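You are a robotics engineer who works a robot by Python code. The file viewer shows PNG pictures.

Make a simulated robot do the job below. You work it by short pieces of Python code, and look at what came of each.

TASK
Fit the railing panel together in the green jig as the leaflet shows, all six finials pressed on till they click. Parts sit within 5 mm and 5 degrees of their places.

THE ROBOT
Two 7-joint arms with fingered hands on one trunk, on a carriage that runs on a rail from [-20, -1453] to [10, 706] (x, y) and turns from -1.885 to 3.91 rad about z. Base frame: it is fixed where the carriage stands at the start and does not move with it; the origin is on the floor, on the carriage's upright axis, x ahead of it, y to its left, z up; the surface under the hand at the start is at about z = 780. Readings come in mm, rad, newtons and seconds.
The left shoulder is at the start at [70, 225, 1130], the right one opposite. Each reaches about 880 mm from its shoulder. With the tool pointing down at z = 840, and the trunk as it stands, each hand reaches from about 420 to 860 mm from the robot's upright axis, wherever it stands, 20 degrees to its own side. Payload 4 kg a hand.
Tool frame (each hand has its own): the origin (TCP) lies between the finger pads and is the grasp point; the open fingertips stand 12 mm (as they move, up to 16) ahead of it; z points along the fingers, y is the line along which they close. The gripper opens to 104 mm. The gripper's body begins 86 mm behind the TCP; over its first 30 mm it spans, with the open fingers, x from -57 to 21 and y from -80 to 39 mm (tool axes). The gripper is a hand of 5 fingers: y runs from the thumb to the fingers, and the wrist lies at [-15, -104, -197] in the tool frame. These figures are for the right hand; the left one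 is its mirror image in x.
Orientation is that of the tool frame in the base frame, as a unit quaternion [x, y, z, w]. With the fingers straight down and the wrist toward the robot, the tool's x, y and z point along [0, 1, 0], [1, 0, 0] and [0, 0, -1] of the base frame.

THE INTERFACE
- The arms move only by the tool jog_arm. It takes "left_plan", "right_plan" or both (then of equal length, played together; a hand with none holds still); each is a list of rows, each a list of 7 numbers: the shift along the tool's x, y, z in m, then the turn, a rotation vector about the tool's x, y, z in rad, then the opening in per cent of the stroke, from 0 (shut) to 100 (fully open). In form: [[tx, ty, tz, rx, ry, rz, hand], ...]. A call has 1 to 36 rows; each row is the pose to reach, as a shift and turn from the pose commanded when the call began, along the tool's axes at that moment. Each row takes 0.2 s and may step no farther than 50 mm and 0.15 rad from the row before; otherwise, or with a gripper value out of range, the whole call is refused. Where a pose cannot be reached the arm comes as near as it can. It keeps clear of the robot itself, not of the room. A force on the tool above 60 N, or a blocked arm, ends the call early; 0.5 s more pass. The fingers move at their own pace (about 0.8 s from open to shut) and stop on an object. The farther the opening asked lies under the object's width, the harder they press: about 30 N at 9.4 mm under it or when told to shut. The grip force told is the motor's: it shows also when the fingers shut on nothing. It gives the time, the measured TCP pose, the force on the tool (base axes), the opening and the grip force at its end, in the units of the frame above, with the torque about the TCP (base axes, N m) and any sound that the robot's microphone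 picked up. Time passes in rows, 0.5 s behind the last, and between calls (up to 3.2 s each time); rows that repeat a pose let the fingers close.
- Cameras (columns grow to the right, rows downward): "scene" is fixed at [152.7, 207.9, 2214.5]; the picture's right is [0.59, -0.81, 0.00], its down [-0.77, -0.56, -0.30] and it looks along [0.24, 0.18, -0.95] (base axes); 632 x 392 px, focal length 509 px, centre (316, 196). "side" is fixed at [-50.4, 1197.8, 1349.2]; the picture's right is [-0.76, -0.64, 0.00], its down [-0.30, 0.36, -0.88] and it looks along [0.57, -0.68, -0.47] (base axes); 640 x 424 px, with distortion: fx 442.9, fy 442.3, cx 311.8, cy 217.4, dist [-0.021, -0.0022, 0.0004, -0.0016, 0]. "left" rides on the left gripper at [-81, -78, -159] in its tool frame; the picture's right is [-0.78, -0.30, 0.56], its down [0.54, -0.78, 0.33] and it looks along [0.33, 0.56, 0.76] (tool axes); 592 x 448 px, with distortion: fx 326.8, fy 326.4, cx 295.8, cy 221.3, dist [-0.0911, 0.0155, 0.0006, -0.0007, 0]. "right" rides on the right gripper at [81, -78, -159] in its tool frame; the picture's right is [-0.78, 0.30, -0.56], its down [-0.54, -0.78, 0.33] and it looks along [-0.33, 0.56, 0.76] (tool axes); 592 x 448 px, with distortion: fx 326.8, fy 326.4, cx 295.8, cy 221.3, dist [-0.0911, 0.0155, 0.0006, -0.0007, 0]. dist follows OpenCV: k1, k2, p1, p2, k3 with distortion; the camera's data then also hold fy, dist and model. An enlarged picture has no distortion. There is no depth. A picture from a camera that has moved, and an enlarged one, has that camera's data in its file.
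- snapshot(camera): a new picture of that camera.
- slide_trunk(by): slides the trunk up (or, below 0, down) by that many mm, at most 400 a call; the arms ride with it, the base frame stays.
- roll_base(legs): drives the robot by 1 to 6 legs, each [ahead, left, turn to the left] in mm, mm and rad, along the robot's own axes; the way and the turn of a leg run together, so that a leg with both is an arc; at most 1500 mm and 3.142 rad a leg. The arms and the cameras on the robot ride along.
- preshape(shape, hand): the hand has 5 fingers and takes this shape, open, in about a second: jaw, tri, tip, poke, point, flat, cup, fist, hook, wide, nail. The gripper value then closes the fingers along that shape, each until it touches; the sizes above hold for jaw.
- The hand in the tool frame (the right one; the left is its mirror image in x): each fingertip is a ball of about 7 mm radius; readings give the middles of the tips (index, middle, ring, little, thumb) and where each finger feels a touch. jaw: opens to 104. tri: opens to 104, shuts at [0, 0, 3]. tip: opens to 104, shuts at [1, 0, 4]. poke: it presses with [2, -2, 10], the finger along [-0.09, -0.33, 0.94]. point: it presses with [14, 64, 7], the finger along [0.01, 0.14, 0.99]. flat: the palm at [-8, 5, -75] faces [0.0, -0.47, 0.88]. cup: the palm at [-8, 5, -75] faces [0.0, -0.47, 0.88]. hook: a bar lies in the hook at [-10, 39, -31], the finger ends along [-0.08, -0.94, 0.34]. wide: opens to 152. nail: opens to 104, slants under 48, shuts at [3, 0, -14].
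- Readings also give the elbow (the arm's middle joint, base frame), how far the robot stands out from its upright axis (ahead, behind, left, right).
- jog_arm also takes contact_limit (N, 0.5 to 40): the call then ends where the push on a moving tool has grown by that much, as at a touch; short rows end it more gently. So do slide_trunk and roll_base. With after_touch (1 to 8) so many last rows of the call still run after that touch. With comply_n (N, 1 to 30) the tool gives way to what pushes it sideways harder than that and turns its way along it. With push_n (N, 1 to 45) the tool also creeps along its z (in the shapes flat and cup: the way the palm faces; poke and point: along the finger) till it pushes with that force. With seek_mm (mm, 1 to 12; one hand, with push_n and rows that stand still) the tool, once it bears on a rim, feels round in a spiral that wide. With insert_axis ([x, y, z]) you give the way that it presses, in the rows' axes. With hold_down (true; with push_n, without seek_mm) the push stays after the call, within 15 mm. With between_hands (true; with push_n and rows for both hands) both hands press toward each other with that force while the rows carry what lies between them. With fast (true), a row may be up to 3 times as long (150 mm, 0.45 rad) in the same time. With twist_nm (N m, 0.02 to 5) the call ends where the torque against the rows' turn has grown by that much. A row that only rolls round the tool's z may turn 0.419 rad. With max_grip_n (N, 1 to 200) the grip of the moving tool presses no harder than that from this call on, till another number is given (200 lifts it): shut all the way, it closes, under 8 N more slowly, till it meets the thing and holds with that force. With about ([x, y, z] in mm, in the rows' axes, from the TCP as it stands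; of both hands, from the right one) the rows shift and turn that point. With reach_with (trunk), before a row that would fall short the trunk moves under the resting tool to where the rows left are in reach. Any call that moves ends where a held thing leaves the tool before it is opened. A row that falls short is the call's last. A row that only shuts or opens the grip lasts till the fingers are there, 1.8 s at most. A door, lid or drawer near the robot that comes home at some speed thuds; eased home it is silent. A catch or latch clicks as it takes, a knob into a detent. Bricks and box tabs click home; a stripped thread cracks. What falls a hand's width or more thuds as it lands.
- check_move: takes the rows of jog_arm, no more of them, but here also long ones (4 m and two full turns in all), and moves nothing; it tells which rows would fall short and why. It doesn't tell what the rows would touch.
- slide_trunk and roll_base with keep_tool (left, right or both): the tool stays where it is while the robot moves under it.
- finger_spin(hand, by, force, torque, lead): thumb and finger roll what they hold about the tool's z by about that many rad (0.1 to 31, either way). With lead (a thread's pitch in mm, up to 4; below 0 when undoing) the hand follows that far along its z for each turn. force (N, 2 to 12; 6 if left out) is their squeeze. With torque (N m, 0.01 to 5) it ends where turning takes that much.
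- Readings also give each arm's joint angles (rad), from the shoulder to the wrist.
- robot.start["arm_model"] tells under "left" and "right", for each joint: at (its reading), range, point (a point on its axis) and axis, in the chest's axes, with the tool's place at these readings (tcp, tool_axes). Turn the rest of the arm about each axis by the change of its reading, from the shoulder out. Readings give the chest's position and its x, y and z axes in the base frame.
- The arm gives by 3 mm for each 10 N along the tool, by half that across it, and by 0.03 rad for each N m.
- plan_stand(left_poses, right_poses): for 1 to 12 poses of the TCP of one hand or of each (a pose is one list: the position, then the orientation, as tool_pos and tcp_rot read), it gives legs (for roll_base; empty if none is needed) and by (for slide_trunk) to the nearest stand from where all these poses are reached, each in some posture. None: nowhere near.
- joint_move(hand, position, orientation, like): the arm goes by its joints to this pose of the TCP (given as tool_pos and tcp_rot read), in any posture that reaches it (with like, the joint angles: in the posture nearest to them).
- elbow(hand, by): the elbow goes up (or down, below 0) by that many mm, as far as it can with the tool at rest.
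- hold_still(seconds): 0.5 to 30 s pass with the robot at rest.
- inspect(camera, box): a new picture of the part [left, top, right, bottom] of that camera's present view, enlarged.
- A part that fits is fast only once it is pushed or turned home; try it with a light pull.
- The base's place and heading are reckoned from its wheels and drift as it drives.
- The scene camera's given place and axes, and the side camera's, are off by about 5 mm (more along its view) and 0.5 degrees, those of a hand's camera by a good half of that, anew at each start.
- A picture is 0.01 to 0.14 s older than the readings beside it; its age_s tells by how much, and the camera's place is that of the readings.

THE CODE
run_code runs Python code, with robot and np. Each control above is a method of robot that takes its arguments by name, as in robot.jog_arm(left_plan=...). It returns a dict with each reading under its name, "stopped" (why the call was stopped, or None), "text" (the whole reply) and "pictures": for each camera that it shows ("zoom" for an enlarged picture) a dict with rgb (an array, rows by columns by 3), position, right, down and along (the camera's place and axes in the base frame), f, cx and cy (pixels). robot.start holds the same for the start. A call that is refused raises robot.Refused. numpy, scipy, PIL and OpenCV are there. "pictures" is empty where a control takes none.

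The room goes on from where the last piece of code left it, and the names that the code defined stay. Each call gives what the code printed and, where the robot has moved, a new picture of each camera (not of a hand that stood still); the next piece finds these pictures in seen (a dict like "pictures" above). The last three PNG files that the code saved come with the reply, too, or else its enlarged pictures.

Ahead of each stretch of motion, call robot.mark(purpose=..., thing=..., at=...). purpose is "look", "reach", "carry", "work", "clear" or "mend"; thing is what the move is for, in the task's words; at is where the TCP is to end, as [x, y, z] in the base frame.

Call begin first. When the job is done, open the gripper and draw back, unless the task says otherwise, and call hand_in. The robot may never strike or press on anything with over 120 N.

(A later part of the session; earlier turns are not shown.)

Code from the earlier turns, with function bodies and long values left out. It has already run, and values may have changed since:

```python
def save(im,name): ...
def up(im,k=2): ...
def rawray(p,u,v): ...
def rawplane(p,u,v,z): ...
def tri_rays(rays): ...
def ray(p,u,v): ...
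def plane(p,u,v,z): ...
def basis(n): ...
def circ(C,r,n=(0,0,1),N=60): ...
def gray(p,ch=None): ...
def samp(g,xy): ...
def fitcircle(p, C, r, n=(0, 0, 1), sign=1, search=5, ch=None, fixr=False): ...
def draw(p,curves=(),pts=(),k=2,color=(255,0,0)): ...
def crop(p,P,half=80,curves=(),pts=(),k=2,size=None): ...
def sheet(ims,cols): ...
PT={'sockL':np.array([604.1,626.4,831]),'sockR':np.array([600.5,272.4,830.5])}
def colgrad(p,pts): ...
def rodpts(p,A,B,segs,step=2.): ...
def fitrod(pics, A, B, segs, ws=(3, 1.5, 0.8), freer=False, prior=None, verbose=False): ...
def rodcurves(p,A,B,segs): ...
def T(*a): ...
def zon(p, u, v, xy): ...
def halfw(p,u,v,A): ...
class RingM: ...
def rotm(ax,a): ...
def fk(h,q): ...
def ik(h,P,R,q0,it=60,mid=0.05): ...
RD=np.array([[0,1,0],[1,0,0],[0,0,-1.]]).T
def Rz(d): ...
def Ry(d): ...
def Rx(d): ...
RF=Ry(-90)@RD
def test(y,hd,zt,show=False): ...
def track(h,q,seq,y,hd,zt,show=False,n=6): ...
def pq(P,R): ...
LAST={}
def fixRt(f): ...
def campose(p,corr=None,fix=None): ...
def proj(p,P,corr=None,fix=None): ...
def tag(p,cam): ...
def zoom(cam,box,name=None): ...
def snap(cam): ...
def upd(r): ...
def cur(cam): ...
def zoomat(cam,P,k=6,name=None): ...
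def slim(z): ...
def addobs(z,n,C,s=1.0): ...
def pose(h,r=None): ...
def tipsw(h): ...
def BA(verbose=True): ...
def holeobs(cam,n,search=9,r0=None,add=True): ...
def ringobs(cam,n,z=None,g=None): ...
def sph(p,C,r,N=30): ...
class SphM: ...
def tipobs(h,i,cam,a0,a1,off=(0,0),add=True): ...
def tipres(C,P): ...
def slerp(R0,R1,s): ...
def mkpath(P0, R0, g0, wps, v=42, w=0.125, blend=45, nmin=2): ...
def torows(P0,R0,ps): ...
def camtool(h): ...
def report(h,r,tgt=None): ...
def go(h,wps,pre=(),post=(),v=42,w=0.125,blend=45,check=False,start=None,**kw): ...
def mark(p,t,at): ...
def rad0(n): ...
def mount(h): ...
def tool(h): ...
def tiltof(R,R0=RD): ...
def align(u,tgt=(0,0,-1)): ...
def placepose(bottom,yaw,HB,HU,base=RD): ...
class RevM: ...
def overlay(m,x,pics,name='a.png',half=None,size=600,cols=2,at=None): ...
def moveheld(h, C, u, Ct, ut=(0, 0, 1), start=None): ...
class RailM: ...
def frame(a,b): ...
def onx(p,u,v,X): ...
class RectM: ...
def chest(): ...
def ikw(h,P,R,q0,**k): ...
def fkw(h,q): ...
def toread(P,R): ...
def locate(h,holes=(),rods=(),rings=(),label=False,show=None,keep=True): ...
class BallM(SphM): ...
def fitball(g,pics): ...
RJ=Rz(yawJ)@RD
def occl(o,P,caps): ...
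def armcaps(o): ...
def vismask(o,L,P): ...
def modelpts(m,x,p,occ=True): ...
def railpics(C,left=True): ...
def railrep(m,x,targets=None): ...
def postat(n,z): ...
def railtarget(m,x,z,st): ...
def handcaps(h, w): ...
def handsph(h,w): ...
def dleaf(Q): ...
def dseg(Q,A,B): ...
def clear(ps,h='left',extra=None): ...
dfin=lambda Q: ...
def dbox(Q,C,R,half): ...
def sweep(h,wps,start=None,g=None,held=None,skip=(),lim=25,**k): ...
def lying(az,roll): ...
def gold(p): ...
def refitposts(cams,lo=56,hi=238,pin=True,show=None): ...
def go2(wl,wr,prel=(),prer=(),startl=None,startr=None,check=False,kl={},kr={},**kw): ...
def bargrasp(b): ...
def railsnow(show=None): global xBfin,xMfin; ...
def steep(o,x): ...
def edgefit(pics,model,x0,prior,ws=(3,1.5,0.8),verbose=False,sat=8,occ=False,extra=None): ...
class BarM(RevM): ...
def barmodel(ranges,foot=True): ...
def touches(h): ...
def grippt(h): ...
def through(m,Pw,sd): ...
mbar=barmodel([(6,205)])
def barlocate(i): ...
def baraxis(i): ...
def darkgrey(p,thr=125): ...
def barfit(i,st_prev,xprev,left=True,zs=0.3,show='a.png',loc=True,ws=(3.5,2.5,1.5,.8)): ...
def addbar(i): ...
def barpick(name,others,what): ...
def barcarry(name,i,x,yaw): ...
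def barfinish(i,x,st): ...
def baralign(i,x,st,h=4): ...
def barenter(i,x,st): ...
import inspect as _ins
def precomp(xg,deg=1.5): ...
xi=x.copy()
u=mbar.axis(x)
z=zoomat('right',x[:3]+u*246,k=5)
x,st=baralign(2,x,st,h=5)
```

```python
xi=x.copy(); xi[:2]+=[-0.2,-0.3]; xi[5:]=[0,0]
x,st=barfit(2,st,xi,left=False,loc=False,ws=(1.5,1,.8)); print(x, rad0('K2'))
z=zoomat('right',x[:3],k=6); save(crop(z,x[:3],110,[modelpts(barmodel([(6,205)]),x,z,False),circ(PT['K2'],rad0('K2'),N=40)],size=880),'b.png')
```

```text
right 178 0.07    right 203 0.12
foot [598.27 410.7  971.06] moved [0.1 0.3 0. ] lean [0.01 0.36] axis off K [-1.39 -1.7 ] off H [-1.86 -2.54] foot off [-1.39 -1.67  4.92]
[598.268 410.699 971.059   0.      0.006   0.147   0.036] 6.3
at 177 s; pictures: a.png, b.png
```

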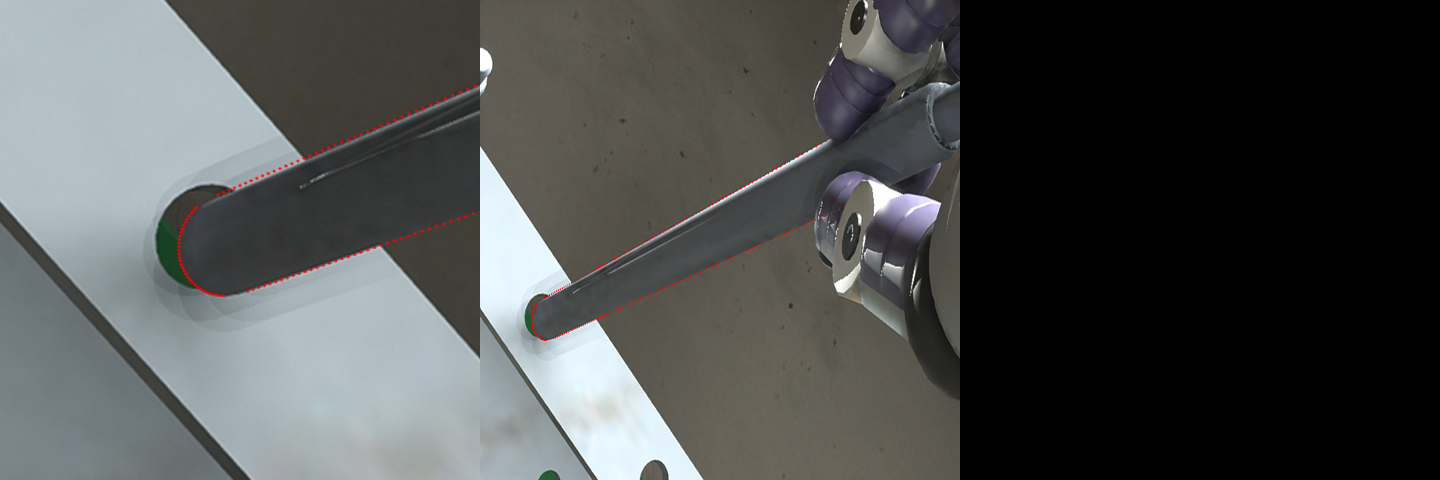

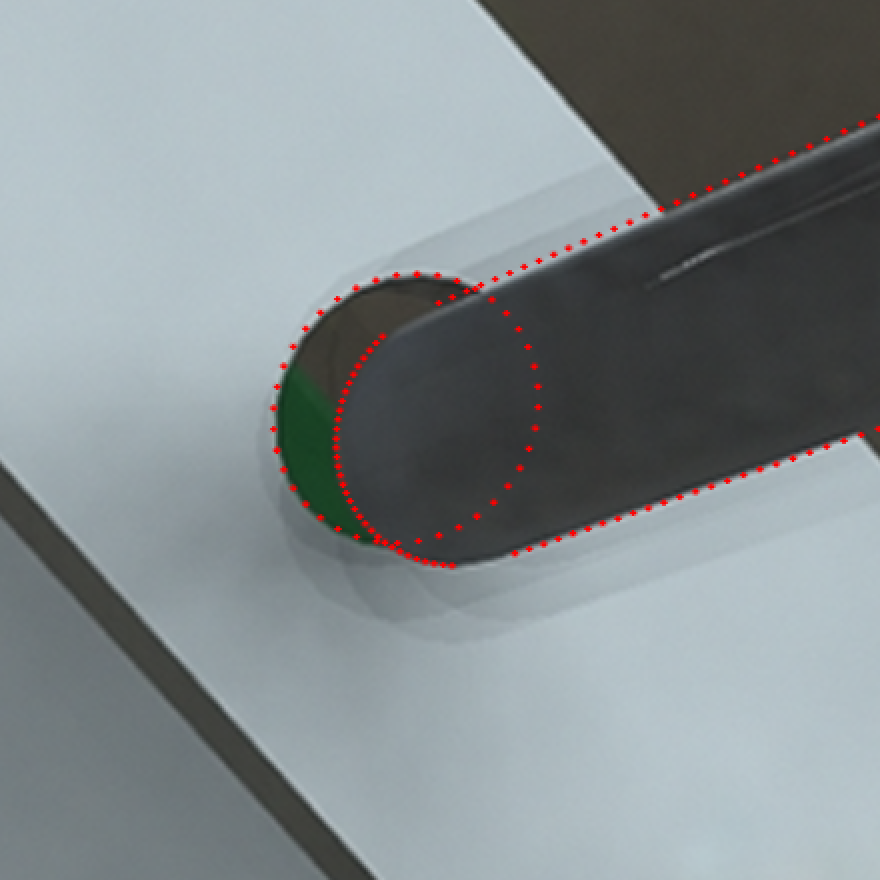

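```python
out=barenter(2,x,st)
if out: x,st=out
```

```text
right t=179.6 P=[ 598.   413.1 1173.9] tilt=[-2.36 -3.5  19.74] F=[ 0.3  0.3 -3.1] Tq=[-0.01  0.03 -0.01] w=1.7 grip=7.9 err=[-0.2  0.2 -1.2] [ 1. -3. -1.]
   q [ 2.046  0.33  -1.667  1.566 -1.705  1.237 -2.194] elbow [ 368.1   75.5 1337.8] chest z 1189.0 stopped: None
   > right_touch: [[4.9, 3.8, 5.0], [-5.4, 5.4, 3.9], -, -, [-0.2, -3.1, 3.5]]
   > right joints allow a turn about the tool's z of: [1.745, -0.524]
right t=182.1 P=[ 601.6  413.1 1062.7] tilt=[-2.03 -3.83 19.8 ] F=[ 0.2  0.2 -2.7] Tq=[0.02 0.   0.  ] w=1.7 grip=8.0 err=[3.8 1.6 0.6] [ 1. -4.  1.]
   q [ 1.906  0.353 -1.792  1.695 -1.925  1.103 -2.012] elbow [ 387.1   66.9 1291.9] chest z 1188.7 stopped: None
   > right_touch: [[5.2, 5.6, 3.2], [-5.2, 4.9, 4.1], -, -, [-0.6, -4.4, 3.1]]
   > right joints allow a turn about the tool's z of: [2.094, -0.524]
  locate right dq [-0.1  1.  -0.8 -1.5  0.8 -0. ] rms 0.69 n 10
  locate left dq [-1.2  0.6 -0.3 -0.5 -1.7  0.6] rms 0.75 n 9
    right 124 0.05    right 168 0.11    left 85 0.19
foot [600.31 410.69 840.81] moved [-1.3 -1.6 -1.9] lean [0.09 0.53] axis off K [ 0.85 -0.52] off H [ 0.2  -1.75] foot off [ 0.21 -1.71  4.61]
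at 182 s; pictures: scene, right, side, a.png
```

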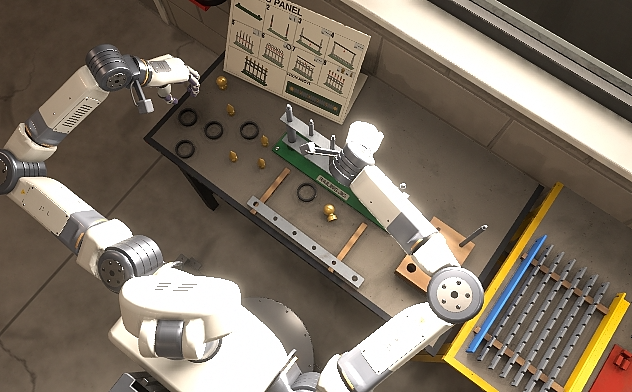

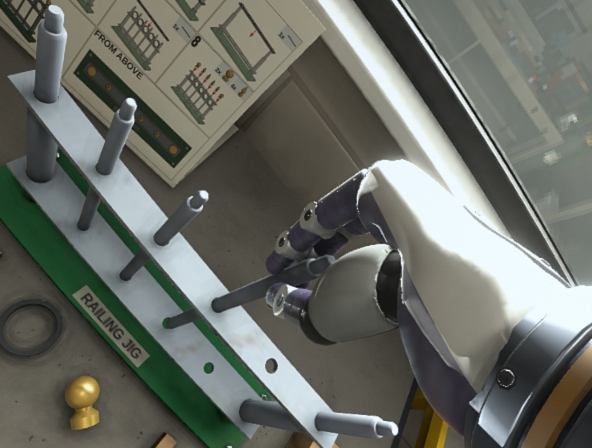

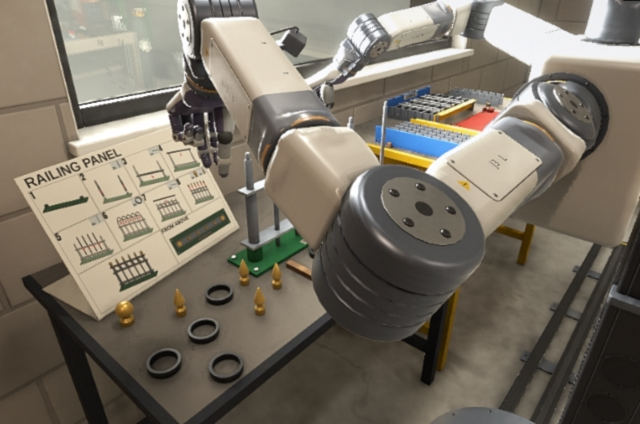

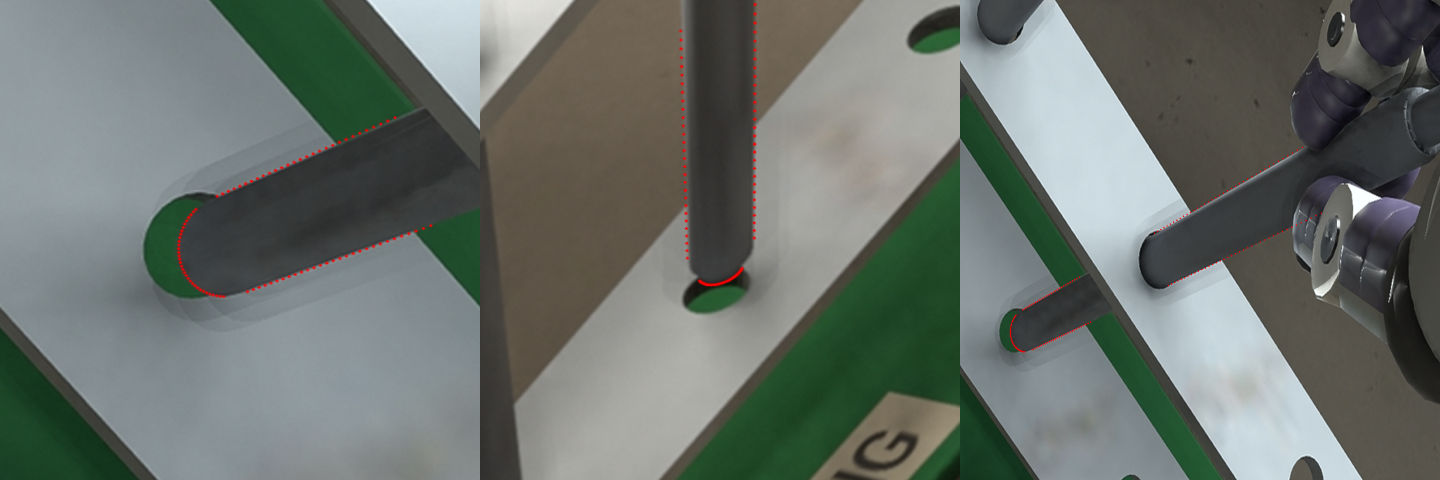

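```python
r=barfinish(2,x,st); print(r['stopped'], r['right_contact_force'])
```

```text
shift [-1.324 -0.381  0.   ]
right t=185.2 P=[ 597.1  410.8 1012.7] tilt=[-2.2  -3.83 19.9 ] F=[-0.8 -0.3  0.4] Tq=[ 0.02  0.   -0.03] w=1.7 grip=8.4 err=[-0.3 -0.8  1. ] [ 1. -2.  2.]
   q [ 1.829  0.349 -1.843  1.721 -2.044  1.061 -1.934] elbow [ 391.4   71.  1266.3] chest z 1188.7 stopped: None
   > right_touch: [[5.3, 3.8, 3.5], [-4.9, 5.3, 4.3], -, -, [0.5, -3.2, 3.1]]
   > right joints allow a turn about the tool's z of: [2.443, -0.524]
  locate right dq [ 1.3 -0.7  0.1  0.3  0.5 -1.3] rms 0.32 n 7
foot z 790.0118164522864
None [-0.8, -0.3, 0.4]
at 185 s; pictures: scene, right, side, 889_zoom.png, 890_zoom.png, 891_zoom.png
```

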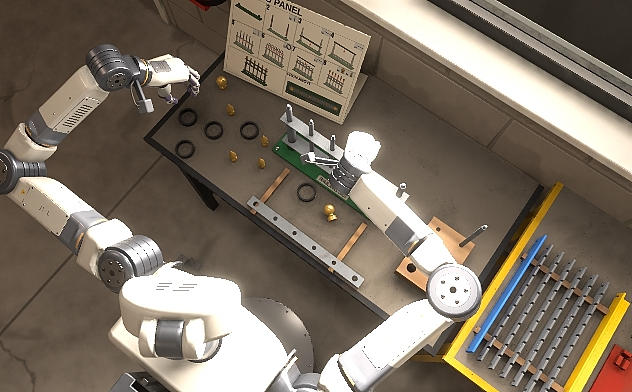

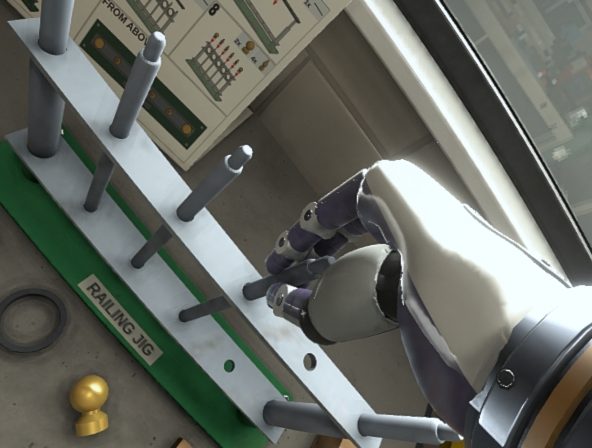

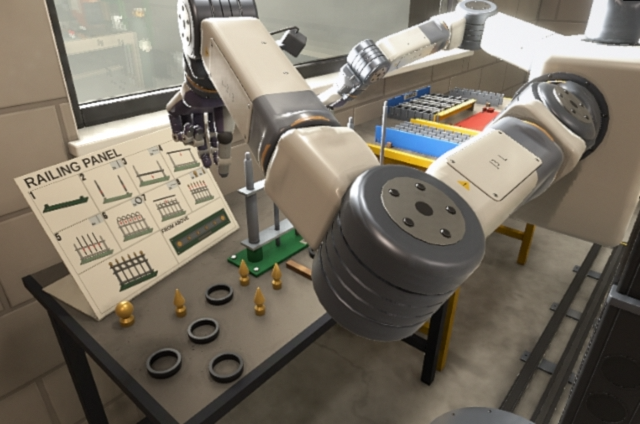

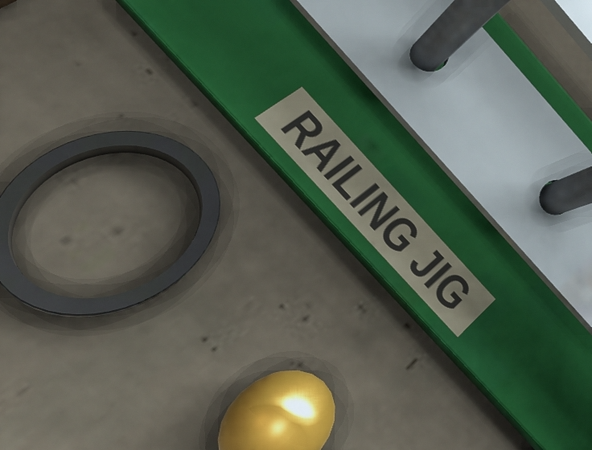

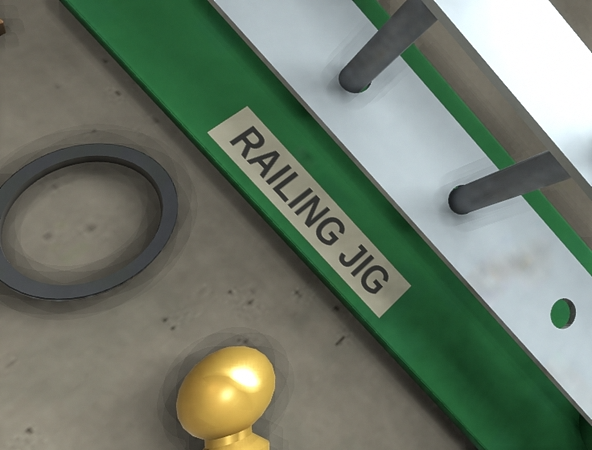

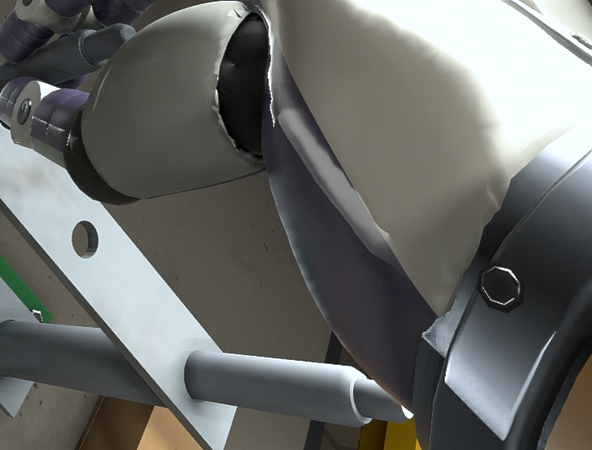

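```python
addbar(2)
xg=barpick('bar3',[],'fourth bar'); print(xg)
```

```text
23 rows; clearances: {'pick2': (8.0, 0, [9, 22, 4, 8])}
right t=186.8 P=[ 597.6  411.5 1011.3] tilt=[-2.2  -3.83 19.9 ] F=[ 0.  -0.1 -0.1] Tq=[-0.01 -0.01 -0.03] w=29.5 grip=0.1 err=[ 0.5  0.7 -1.4] [0. 0. 0.]
   q [ 1.824  0.349 -1.845  1.719 -2.047  1.059 -1.932] elbow [ 392.4   69.3 1263.2] chest z 1188.7 stopped: None
   > right_mean force: [-0.04, 0.1, 0.21]
   > right joints allow a turn about the tool's z of: [2.443, -0.524]
right t=191.8 P=[ 625.8   58.3 1006.4] tilt=[ 0.16 -0.16  0.19] F=[1.  0.6 1.1] Tq=[ 0.01  0.03 -0.07] w=29.5 grip=0.0 err=[ 1.7  0.9 -2.6] [ 3. -3.  3.]
   q [ 1.834  1.079 -1.88   1.716 -1.888  0.969 -2.379] elbow [ 248.8 -122.4 1230.4] chest z 1189.2 stopped: None
   > right joints allow a turn about the tool's z of: [2.793, -0.349]
  locate right dq [ 0.1  0.2 -0.  -1.1  0.2 -0.7] rms 0.44 n 2
[ 626.096   58.691 1005.062] [ 0.17 -0.06  0.19] bar in tool [-0.97  -0.356 -1.984]
right t=193.9 P=[ 622.7   56.7 1005.8] tilt=[ 0.16 -0.16  0.19] F=[ 0.   0.7 -0.3] Tq=[-0.01  0.01  0.04] w=4.6 grip=6.0 err=[-1.4 -0.4  0.7] [-0. -2. -0.]
   q [ 1.836  1.089 -1.88   1.724 -1.89   0.969 -2.379] elbow [ 245.3 -126.  1227. ] chest z 1189.2 stopped: None
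   > right_mean force: [0.23, -0.27, 0.35]
   > right_touch: [[5.3, 6.8, 3.8], [-3.7, 3.5, 3.4], -, -, [1.1, -2.3, 2.2]]
   > right joints allow a turn about the tool's z of: [2.793, -0.349]
[[9.0, 10.9, 3.9], [-8.4, 5.3, 3.0], [-24.9, -5.8, -59.1], [-35.4, -8.2, -64.6], [-0.7, -9.1, 1.4]]
  no landmarks
grip point [1.591 2.993 3.133] 5.315323682249833
[626.128  57.513 784.8    -0.004   0.006]
at 194 s; pictures: scene, right, side, 896_zoom.png
```

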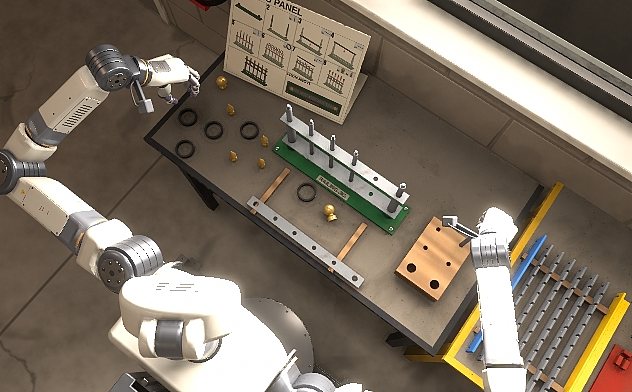

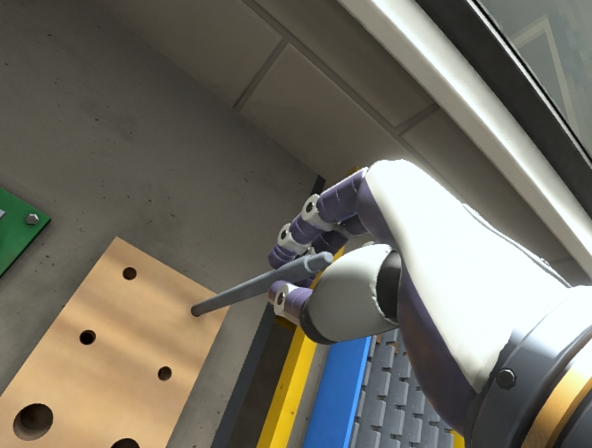

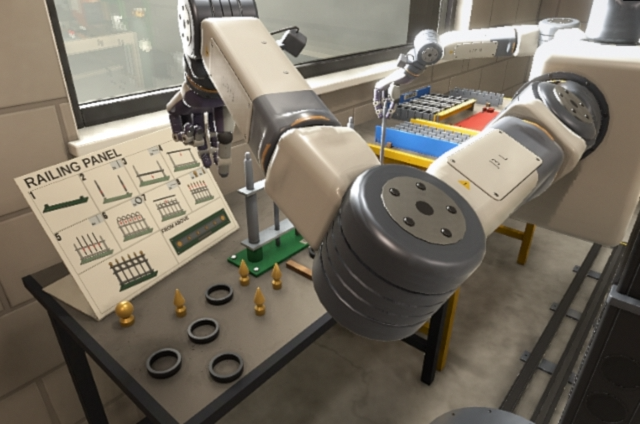

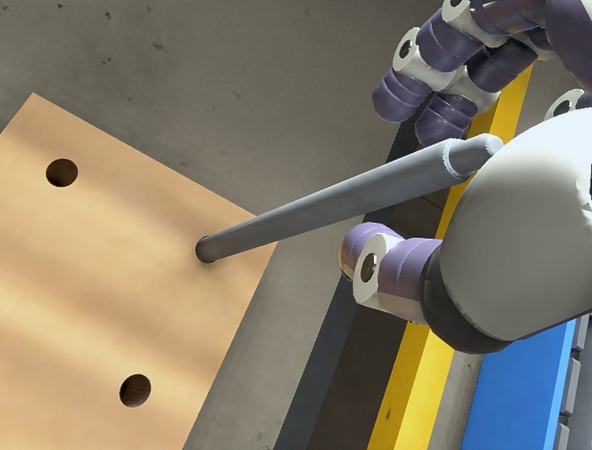

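```python
xg2=precomp(xg,1.8); print(xg2)
st0=barcarry('bar3',1,xg2,12)
x,st=barfit(1,st0,np.r_[xg2,0,0],left=False,ws=(10,7,5,3,1.5,.8))
```

```text
[619.291  57.513 784.8     0.028   0.006]
21 rows; clearances: {'railM': (6.8, 20, [0, -3, 217, 6])}
right t=198.6 P=[ 596.7  340.  1196.8] tilt=[ 0.41 -1.54 12.04] F=[ 0.3 -0.3 -2.6] Tq=[ 0.01 -0.01  0.02] w=0.9 grip=7.7 err=[ 0.5 -0.2  0.9] [-6.  1.  1.]
   q [ 2.115  0.496 -1.698  1.628 -1.632  1.271 -2.168] elbow [ 343.2   24.5 1344.9] chest z 1188.5 stopped: None
   > right_touch: [[6.3, 6.9, 3.7], [-4.0, 4.4, 4.4], -, -, [1.0, -2.2, 2.8]]
   > right joints allow a turn about the tool's z of: [1.92, -0.524]
[[8.9, 10.8, 3.4], [-9.1, 4.3, 4.1], [-24.5, -4.9, -64.5], [-36.4, -6.9, -70.4], [-0.6, -7.6, 3.3]]
  locate right dq [ 0.2  0.  -0.3 -0.2 -0.1 -0.1] rms 0.4 n 8
    right 193 0.06    right 225 0.06
foot [596.02 346.16 975.86] moved [-4.4  5.7 -0. ] lean [ 1.11 -1.2 ] axis off K [-3.01  4.  ] off H [-6.13  6.7 ] foot off [-2.82  3.79  9.76]
at 199 s; pictures: scene, right, side, a.png
```

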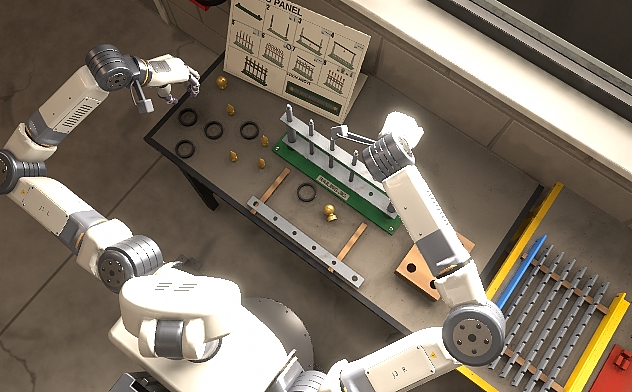

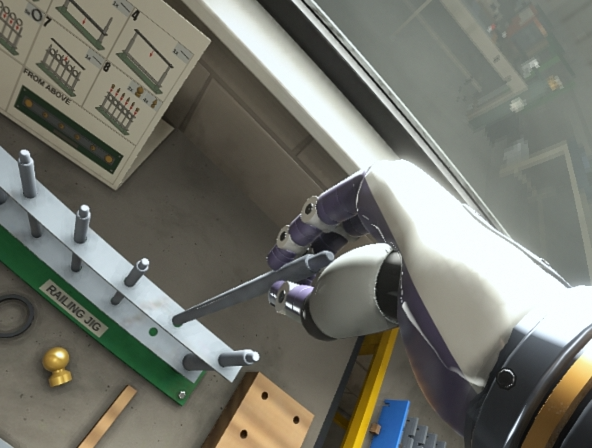

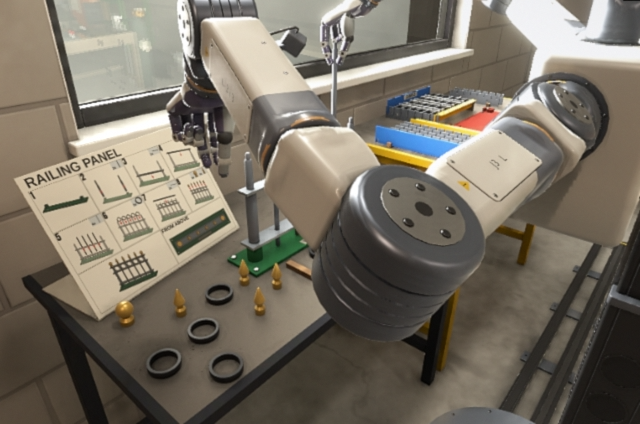

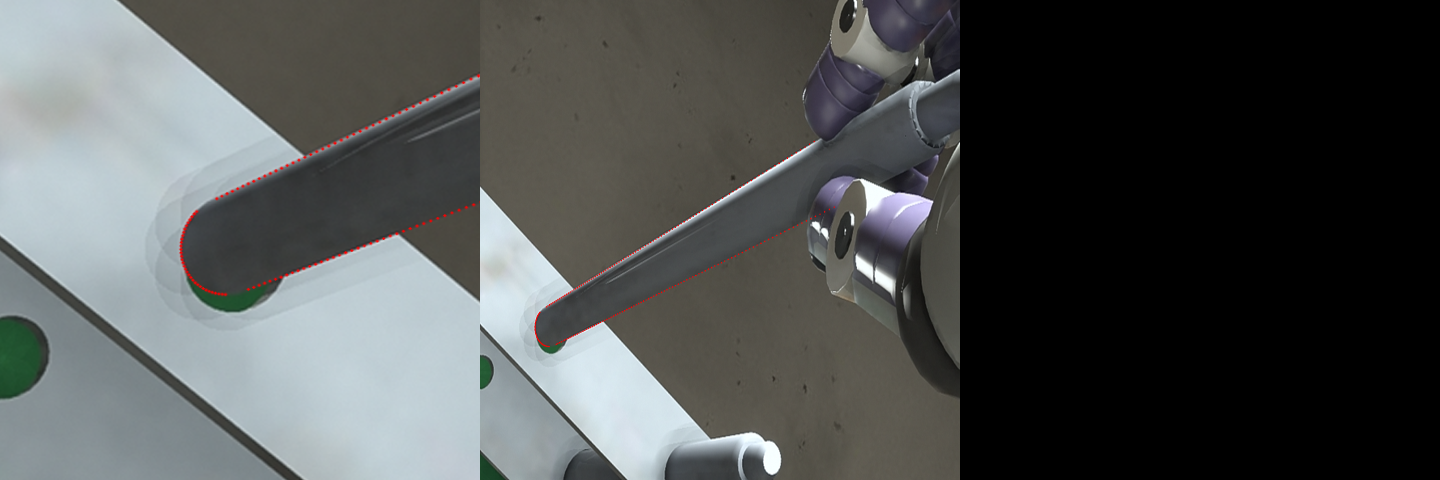

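```python
x,st=baralign(1,x,st,h=5)
```

```text
right t=199.6 P=[ 594.6  340.4 1191.6] tilt=[-0.65 -2.92 12.04] F=[-0.1 -0.2 -2.1] Tq=[-0.02 -0.01  0.  ] w=0.9 grip=8.1 err=[-0.2  0.2 -0.3] [ 4.  1. -0.]
   q [ 2.121  0.497 -1.709  1.662 -1.665  1.269 -2.14 ] elbow [ 340.7   22.2 1348. ] chest z 1188.5 stopped: None
   > right_touch: [[5.5, 6.9, 4.2], [-3.8, 3.7, 4.6], -, -, [1.1, -3.3, 2.9]]
   > right joints allow a turn about the tool's z of: [2.094, -0.524]
  locate right dq [-0.3  0.1  0.4 -1.   0.4  0.3] rms 0.35 n 8
  locate left dq [-1.1  0.5 -0.3 -0.4 -1.8  0.5] rms 0.82 n 9
    right 187 0.05    right 225 0.06
foot [596.89 346.69 971.59] moved [-1.2  4.3 -0. ] lean [-0.05 -1.24] axis off K [-1.95  4.44] off H [-2.43  7.22] foot off [-1.96  4.32  5.5 ]
at 200 s; pictures: scene, right, side, a.png
```

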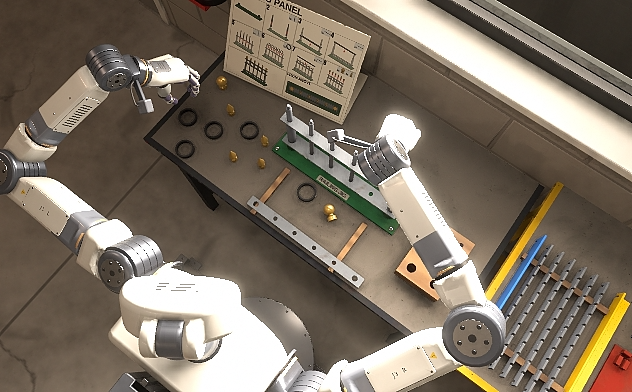

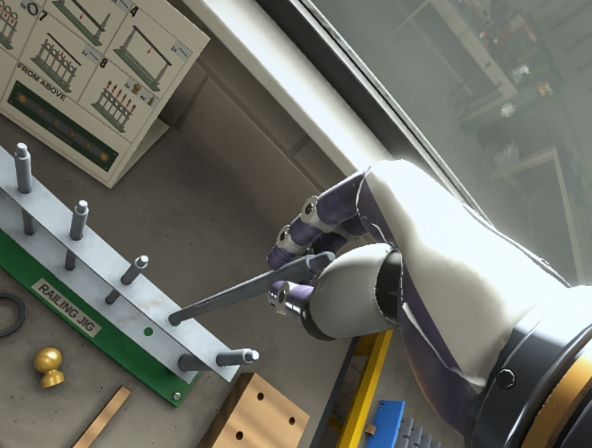

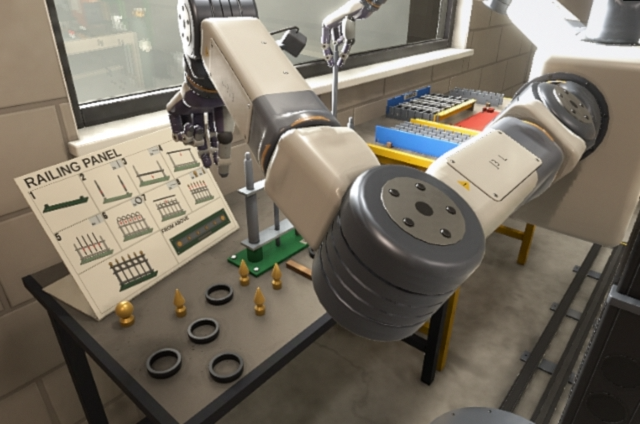

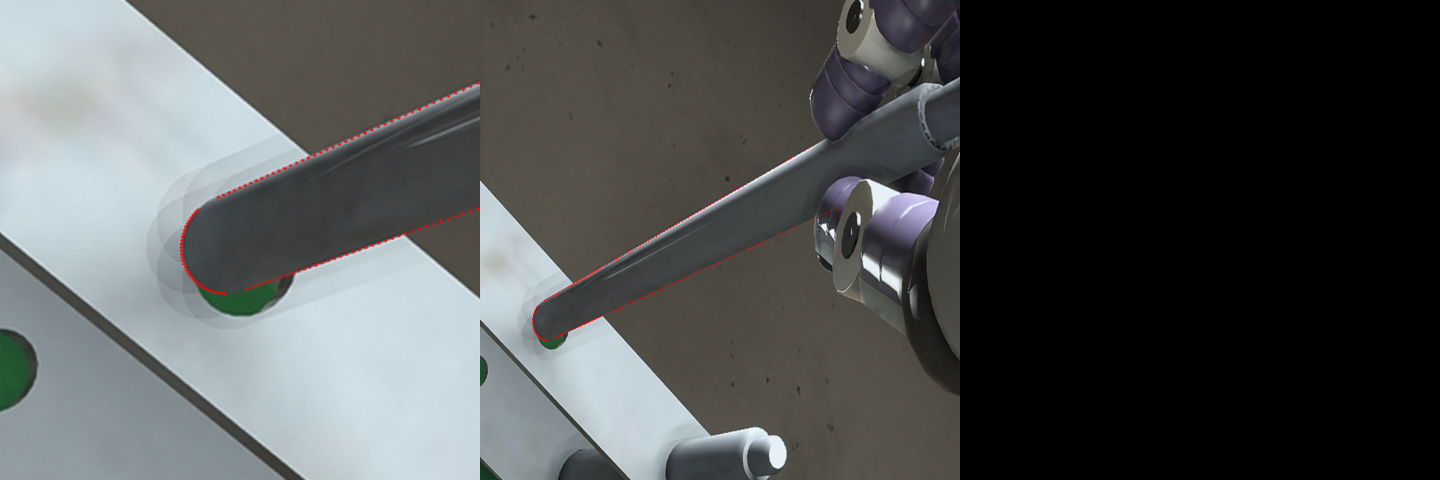

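```python
out=barenter(1,x,st)
if out: x,st=out
```

```text
right t=202.1 P=[ 597.1  336.5 1173.2] tilt=[-0.65 -2.92 12.04] F=[ 0.1  0.2 -2.2] Tq=[ 0.04 -0.01  0.02] w=2.6 grip=7.8 err=[ 0.7  1.4 -1.7] [ 0. -1. -0.]
   q [ 2.094  0.513 -1.724  1.689 -1.698  1.246 -2.122] elbow [ 341.1   17.5 1334.9] chest z 1188.5 stopped: None
   > right_touch: [[6.2, 7.7, 3.5], [-4.6, 4.5, 4.0], -, -, [1.3, -3.1, 3.1]]
   > right joints allow a turn about the tool's z of: [2.094, -0.524]
right t=204.4 P=[ 596.4  340.6 1062.2] tilt=[-1.87 -2.84 11.88] F=[ 0.9 -0.3 -2.8] Tq=[ 0.01 -0.01  0.  ] w=2.2 grip=7.9 err=[0.3 0.7 0.1] [ 1.  2. -4.]
   q [ 1.951  0.511 -1.845  1.81  -1.93   1.136 -1.932] elbow [ 360.8   18.9 1296.4] chest z 1189.5 stopped: None
   > right_touch: [[6.1, 7.0, 4.4], [-4.2, 3.1, 3.1], -, -, [1.7, -3.1, 2.8]]
   > right joints allow a turn about the tool's z of: [2.793, -0.698]
  locate right dq [-0.5 -1.   0.7 -0.9 -0.1  0.4] rms 0.66 n 7
  locate left dq [-1.1  0.6 -0.3 -0.4 -1.7  0.6] rms 0.77 n 9
    right 120 0.05    right 160 0.06
foot [600.12 340.3  841.96] moved [ 2.1 -2.8  0. ] lean [-0.64  0.5 ] axis off K [-0.1  -0.99] off H [ 0.75 -2.15] foot off [ 0.69 -2.1   5.83]
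at 204 s; pictures: scene, right, side, a.png
```

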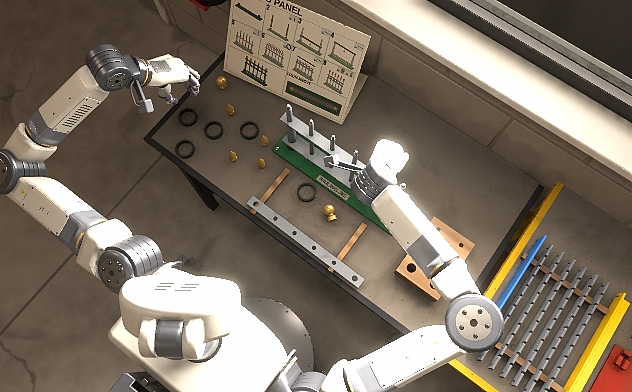

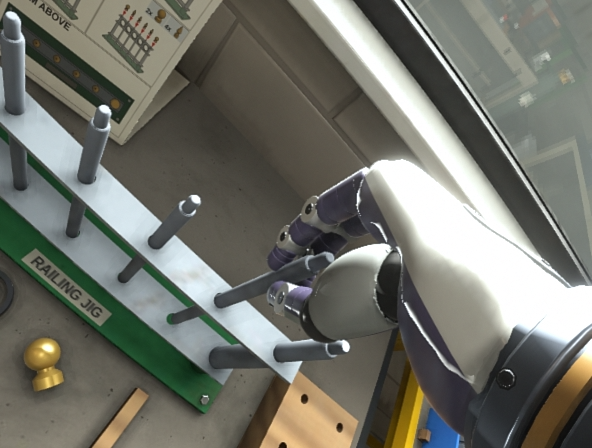

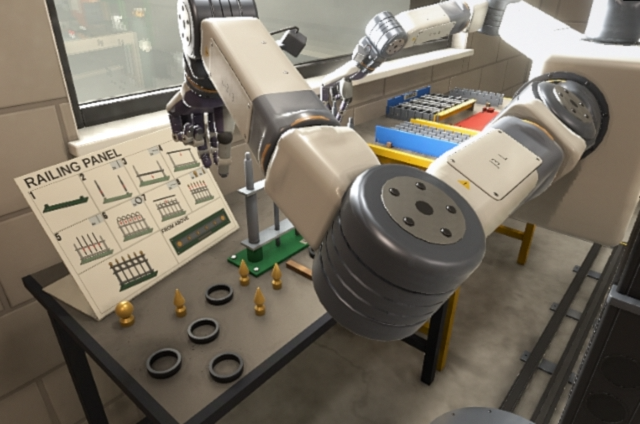

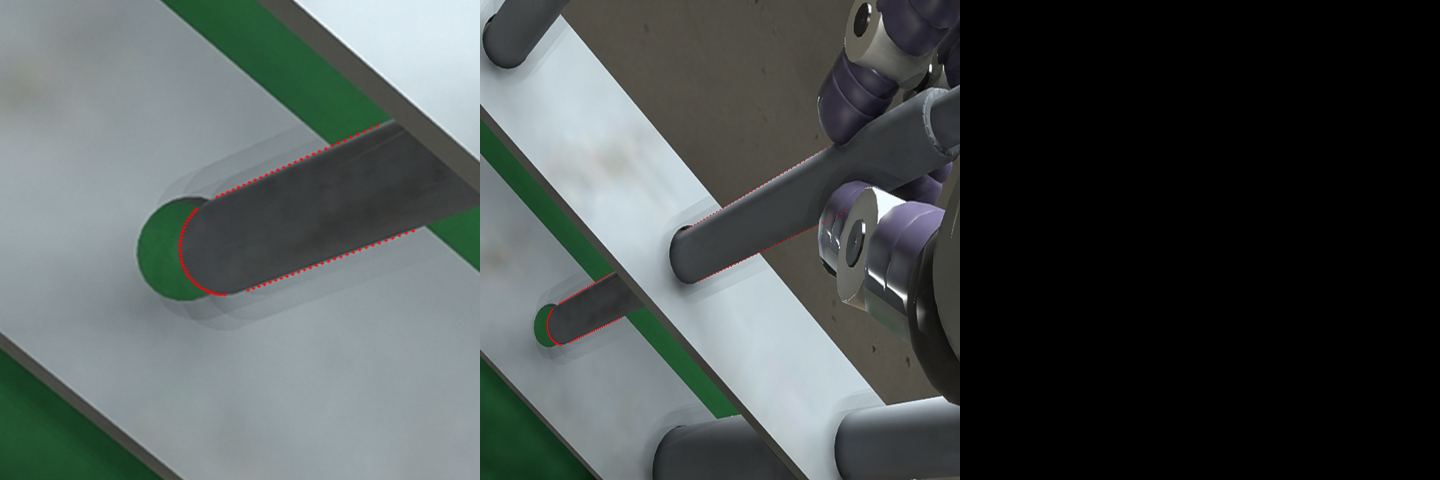

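```python
P0,R0=st; d=np.array([0.6,-0.7,0]); dz=x[2]-788.8
r=go('right',[(P0+d-[0,0,1.5],R0,0,2),(P0+d-[0,0,12],R0,0,3),(P0+d-[0,0,dz],R0,0,5)],start=st,blend=1,contact_limit=4)
P,R=locate('right',[],[('postR',[(22,68,8)])],rings=[],label=True); print('foot z',x[2]+P[2]-P0[2],r['stopped'])
```

```text
right t=207.8 P=[ 595.8  340.3 1011.2] tilt=[-1.79 -2.92 12.04] F=[-0.1  0.4  2.3] Tq=[-0.02 -0.03 -0.02] w=2.2 grip=7.8 err=[0.  0.9 1.5] [ 0. -2.  0.]
   q [ 1.864  0.508 -1.89   1.829 -2.058  1.091 -1.855] elbow [ 369.1   15.4 1271.8] chest z 1189.5 stopped: None
   > right_touch: [[5.8, 7.3, 4.9], [-4.0, 3.8, 3.6], -, -, [1.1, -2.6, 2.5]]
   > right joints allow a turn about the tool's z of: [5.411, -0.698]
  locate right dq [-0.2 -0.4 -0.7 -0.9 -1.4 -0.1] rms 0.52 n 6
foot z 790.1650076200076 None
at 208 s; pictures: scene, right, side, 944_zoom.png, 945_zoom.png
```

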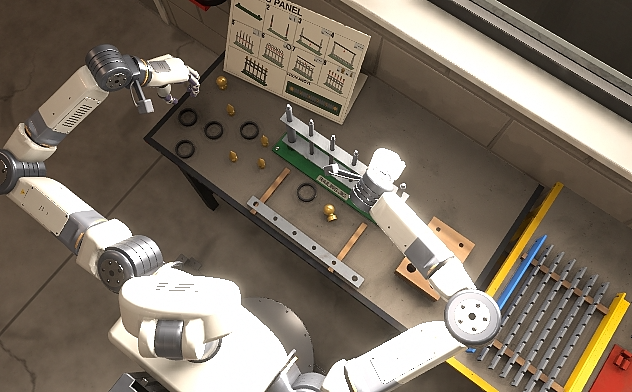

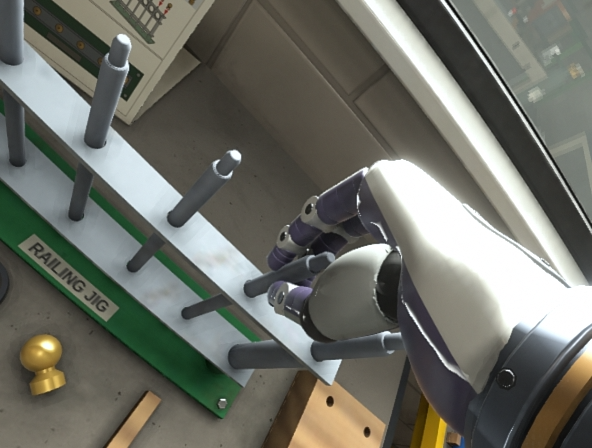

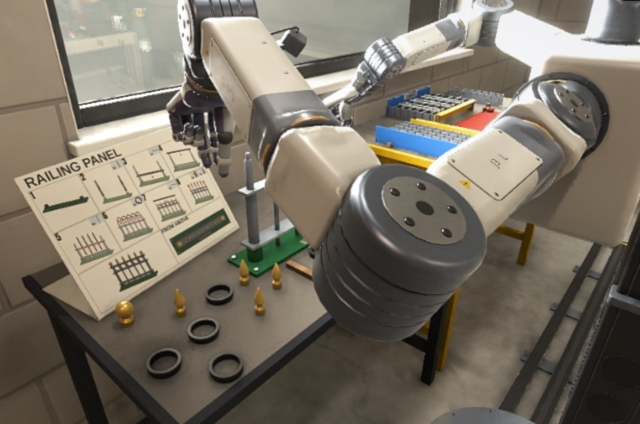

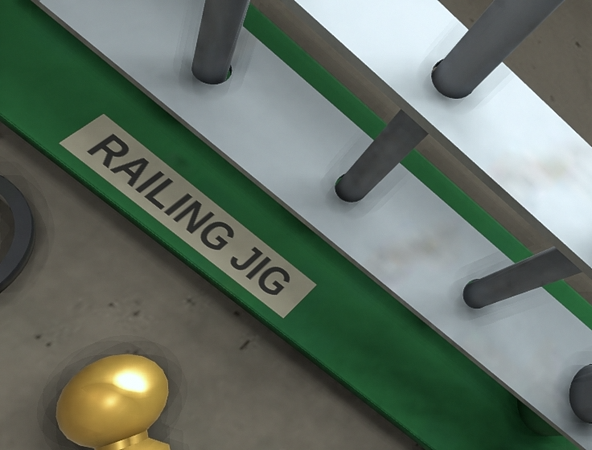

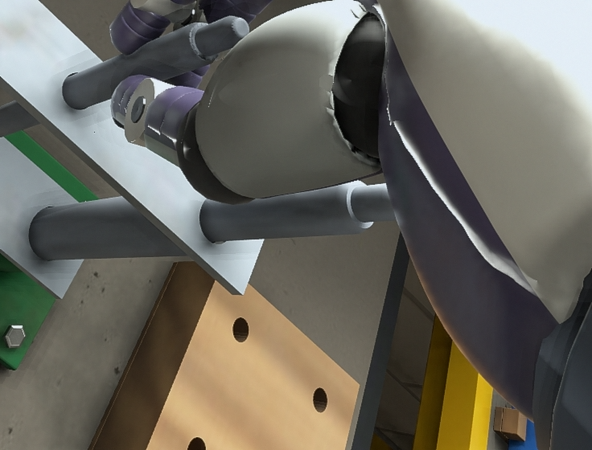

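```python
addbar(1)
p=cur('left'); save(p['rgb'],'a.png')
z=zoom('side',[10,130,250,320]); save(z['rgb'],'b.png')
z=zoom('scene',[220,0,380,115]); save(z['rgb'],'c.png')
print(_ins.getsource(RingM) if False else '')
print(RD,RF,RJ)
print({k:np.round(v,1).tolist() for k,v in PT.items()})
for h in ['left','right']: print(h,pose(h)[0],LAST[h+'_joint angles'])
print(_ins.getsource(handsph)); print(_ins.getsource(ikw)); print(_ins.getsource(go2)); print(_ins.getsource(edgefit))
```

```text
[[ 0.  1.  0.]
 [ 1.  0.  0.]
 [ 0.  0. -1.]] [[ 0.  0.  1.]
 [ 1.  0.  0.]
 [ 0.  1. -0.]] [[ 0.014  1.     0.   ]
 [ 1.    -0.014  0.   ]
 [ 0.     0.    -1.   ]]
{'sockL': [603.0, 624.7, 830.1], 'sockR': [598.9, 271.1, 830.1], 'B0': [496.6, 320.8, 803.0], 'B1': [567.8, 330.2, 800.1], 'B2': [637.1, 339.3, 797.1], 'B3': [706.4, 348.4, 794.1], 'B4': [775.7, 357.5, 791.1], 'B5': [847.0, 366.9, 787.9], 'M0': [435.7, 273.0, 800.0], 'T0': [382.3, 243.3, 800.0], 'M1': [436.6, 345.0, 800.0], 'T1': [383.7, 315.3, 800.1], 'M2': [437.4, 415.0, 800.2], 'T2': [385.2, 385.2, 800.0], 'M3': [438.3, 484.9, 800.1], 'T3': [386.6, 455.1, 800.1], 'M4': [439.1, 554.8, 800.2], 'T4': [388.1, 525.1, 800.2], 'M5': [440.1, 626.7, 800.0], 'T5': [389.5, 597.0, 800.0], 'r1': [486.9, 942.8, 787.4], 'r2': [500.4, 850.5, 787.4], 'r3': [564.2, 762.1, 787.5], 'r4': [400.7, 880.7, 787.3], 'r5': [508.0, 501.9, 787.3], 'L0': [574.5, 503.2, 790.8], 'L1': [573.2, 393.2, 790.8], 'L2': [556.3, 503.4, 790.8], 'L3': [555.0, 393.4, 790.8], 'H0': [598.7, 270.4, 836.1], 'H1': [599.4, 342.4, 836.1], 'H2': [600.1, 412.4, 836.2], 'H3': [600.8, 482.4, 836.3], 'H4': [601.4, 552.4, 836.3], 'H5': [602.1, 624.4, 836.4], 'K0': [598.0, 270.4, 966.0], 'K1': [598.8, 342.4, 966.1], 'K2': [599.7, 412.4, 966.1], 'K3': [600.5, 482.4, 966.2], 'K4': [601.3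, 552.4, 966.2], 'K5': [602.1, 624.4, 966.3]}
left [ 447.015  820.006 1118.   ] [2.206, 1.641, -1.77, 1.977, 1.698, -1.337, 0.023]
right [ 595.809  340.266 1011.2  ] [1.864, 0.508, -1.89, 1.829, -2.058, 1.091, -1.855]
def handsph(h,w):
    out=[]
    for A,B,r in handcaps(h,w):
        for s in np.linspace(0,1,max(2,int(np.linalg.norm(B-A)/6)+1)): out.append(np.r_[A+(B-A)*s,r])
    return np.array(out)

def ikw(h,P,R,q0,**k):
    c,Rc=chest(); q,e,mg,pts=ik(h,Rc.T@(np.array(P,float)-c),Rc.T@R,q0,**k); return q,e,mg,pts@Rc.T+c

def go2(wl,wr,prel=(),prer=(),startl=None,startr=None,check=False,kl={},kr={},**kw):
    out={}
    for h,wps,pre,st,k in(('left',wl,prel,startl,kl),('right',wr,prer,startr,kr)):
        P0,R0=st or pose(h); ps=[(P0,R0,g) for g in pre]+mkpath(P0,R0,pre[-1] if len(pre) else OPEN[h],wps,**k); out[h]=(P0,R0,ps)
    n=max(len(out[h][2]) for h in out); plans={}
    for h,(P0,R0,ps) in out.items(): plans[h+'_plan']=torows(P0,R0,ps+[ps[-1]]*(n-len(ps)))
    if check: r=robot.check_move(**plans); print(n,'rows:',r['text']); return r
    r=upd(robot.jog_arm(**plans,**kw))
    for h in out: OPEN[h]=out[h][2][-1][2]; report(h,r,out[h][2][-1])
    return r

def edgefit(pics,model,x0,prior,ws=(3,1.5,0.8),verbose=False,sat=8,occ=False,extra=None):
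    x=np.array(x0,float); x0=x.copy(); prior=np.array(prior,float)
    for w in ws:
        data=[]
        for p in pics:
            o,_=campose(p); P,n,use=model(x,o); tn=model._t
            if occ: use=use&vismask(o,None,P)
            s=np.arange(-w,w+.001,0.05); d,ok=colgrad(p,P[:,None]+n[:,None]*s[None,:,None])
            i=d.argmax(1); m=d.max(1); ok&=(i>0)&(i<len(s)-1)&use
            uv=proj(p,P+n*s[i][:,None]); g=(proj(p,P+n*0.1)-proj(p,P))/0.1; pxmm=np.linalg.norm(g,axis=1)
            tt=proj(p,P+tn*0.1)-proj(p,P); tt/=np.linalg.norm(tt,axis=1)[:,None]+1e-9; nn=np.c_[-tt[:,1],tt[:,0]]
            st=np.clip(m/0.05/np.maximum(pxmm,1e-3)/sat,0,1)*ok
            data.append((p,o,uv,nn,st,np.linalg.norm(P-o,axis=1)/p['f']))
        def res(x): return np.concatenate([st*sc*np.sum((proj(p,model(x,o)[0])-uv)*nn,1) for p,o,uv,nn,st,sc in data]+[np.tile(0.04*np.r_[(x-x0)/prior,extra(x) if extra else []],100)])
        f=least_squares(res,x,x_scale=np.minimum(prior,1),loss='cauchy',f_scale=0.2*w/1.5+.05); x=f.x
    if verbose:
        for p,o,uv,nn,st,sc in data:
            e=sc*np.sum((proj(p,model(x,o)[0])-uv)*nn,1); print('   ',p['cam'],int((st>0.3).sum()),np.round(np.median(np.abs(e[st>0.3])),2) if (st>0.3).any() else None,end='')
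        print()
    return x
at 208 s; pictures: a.png, b.png, c.png
```

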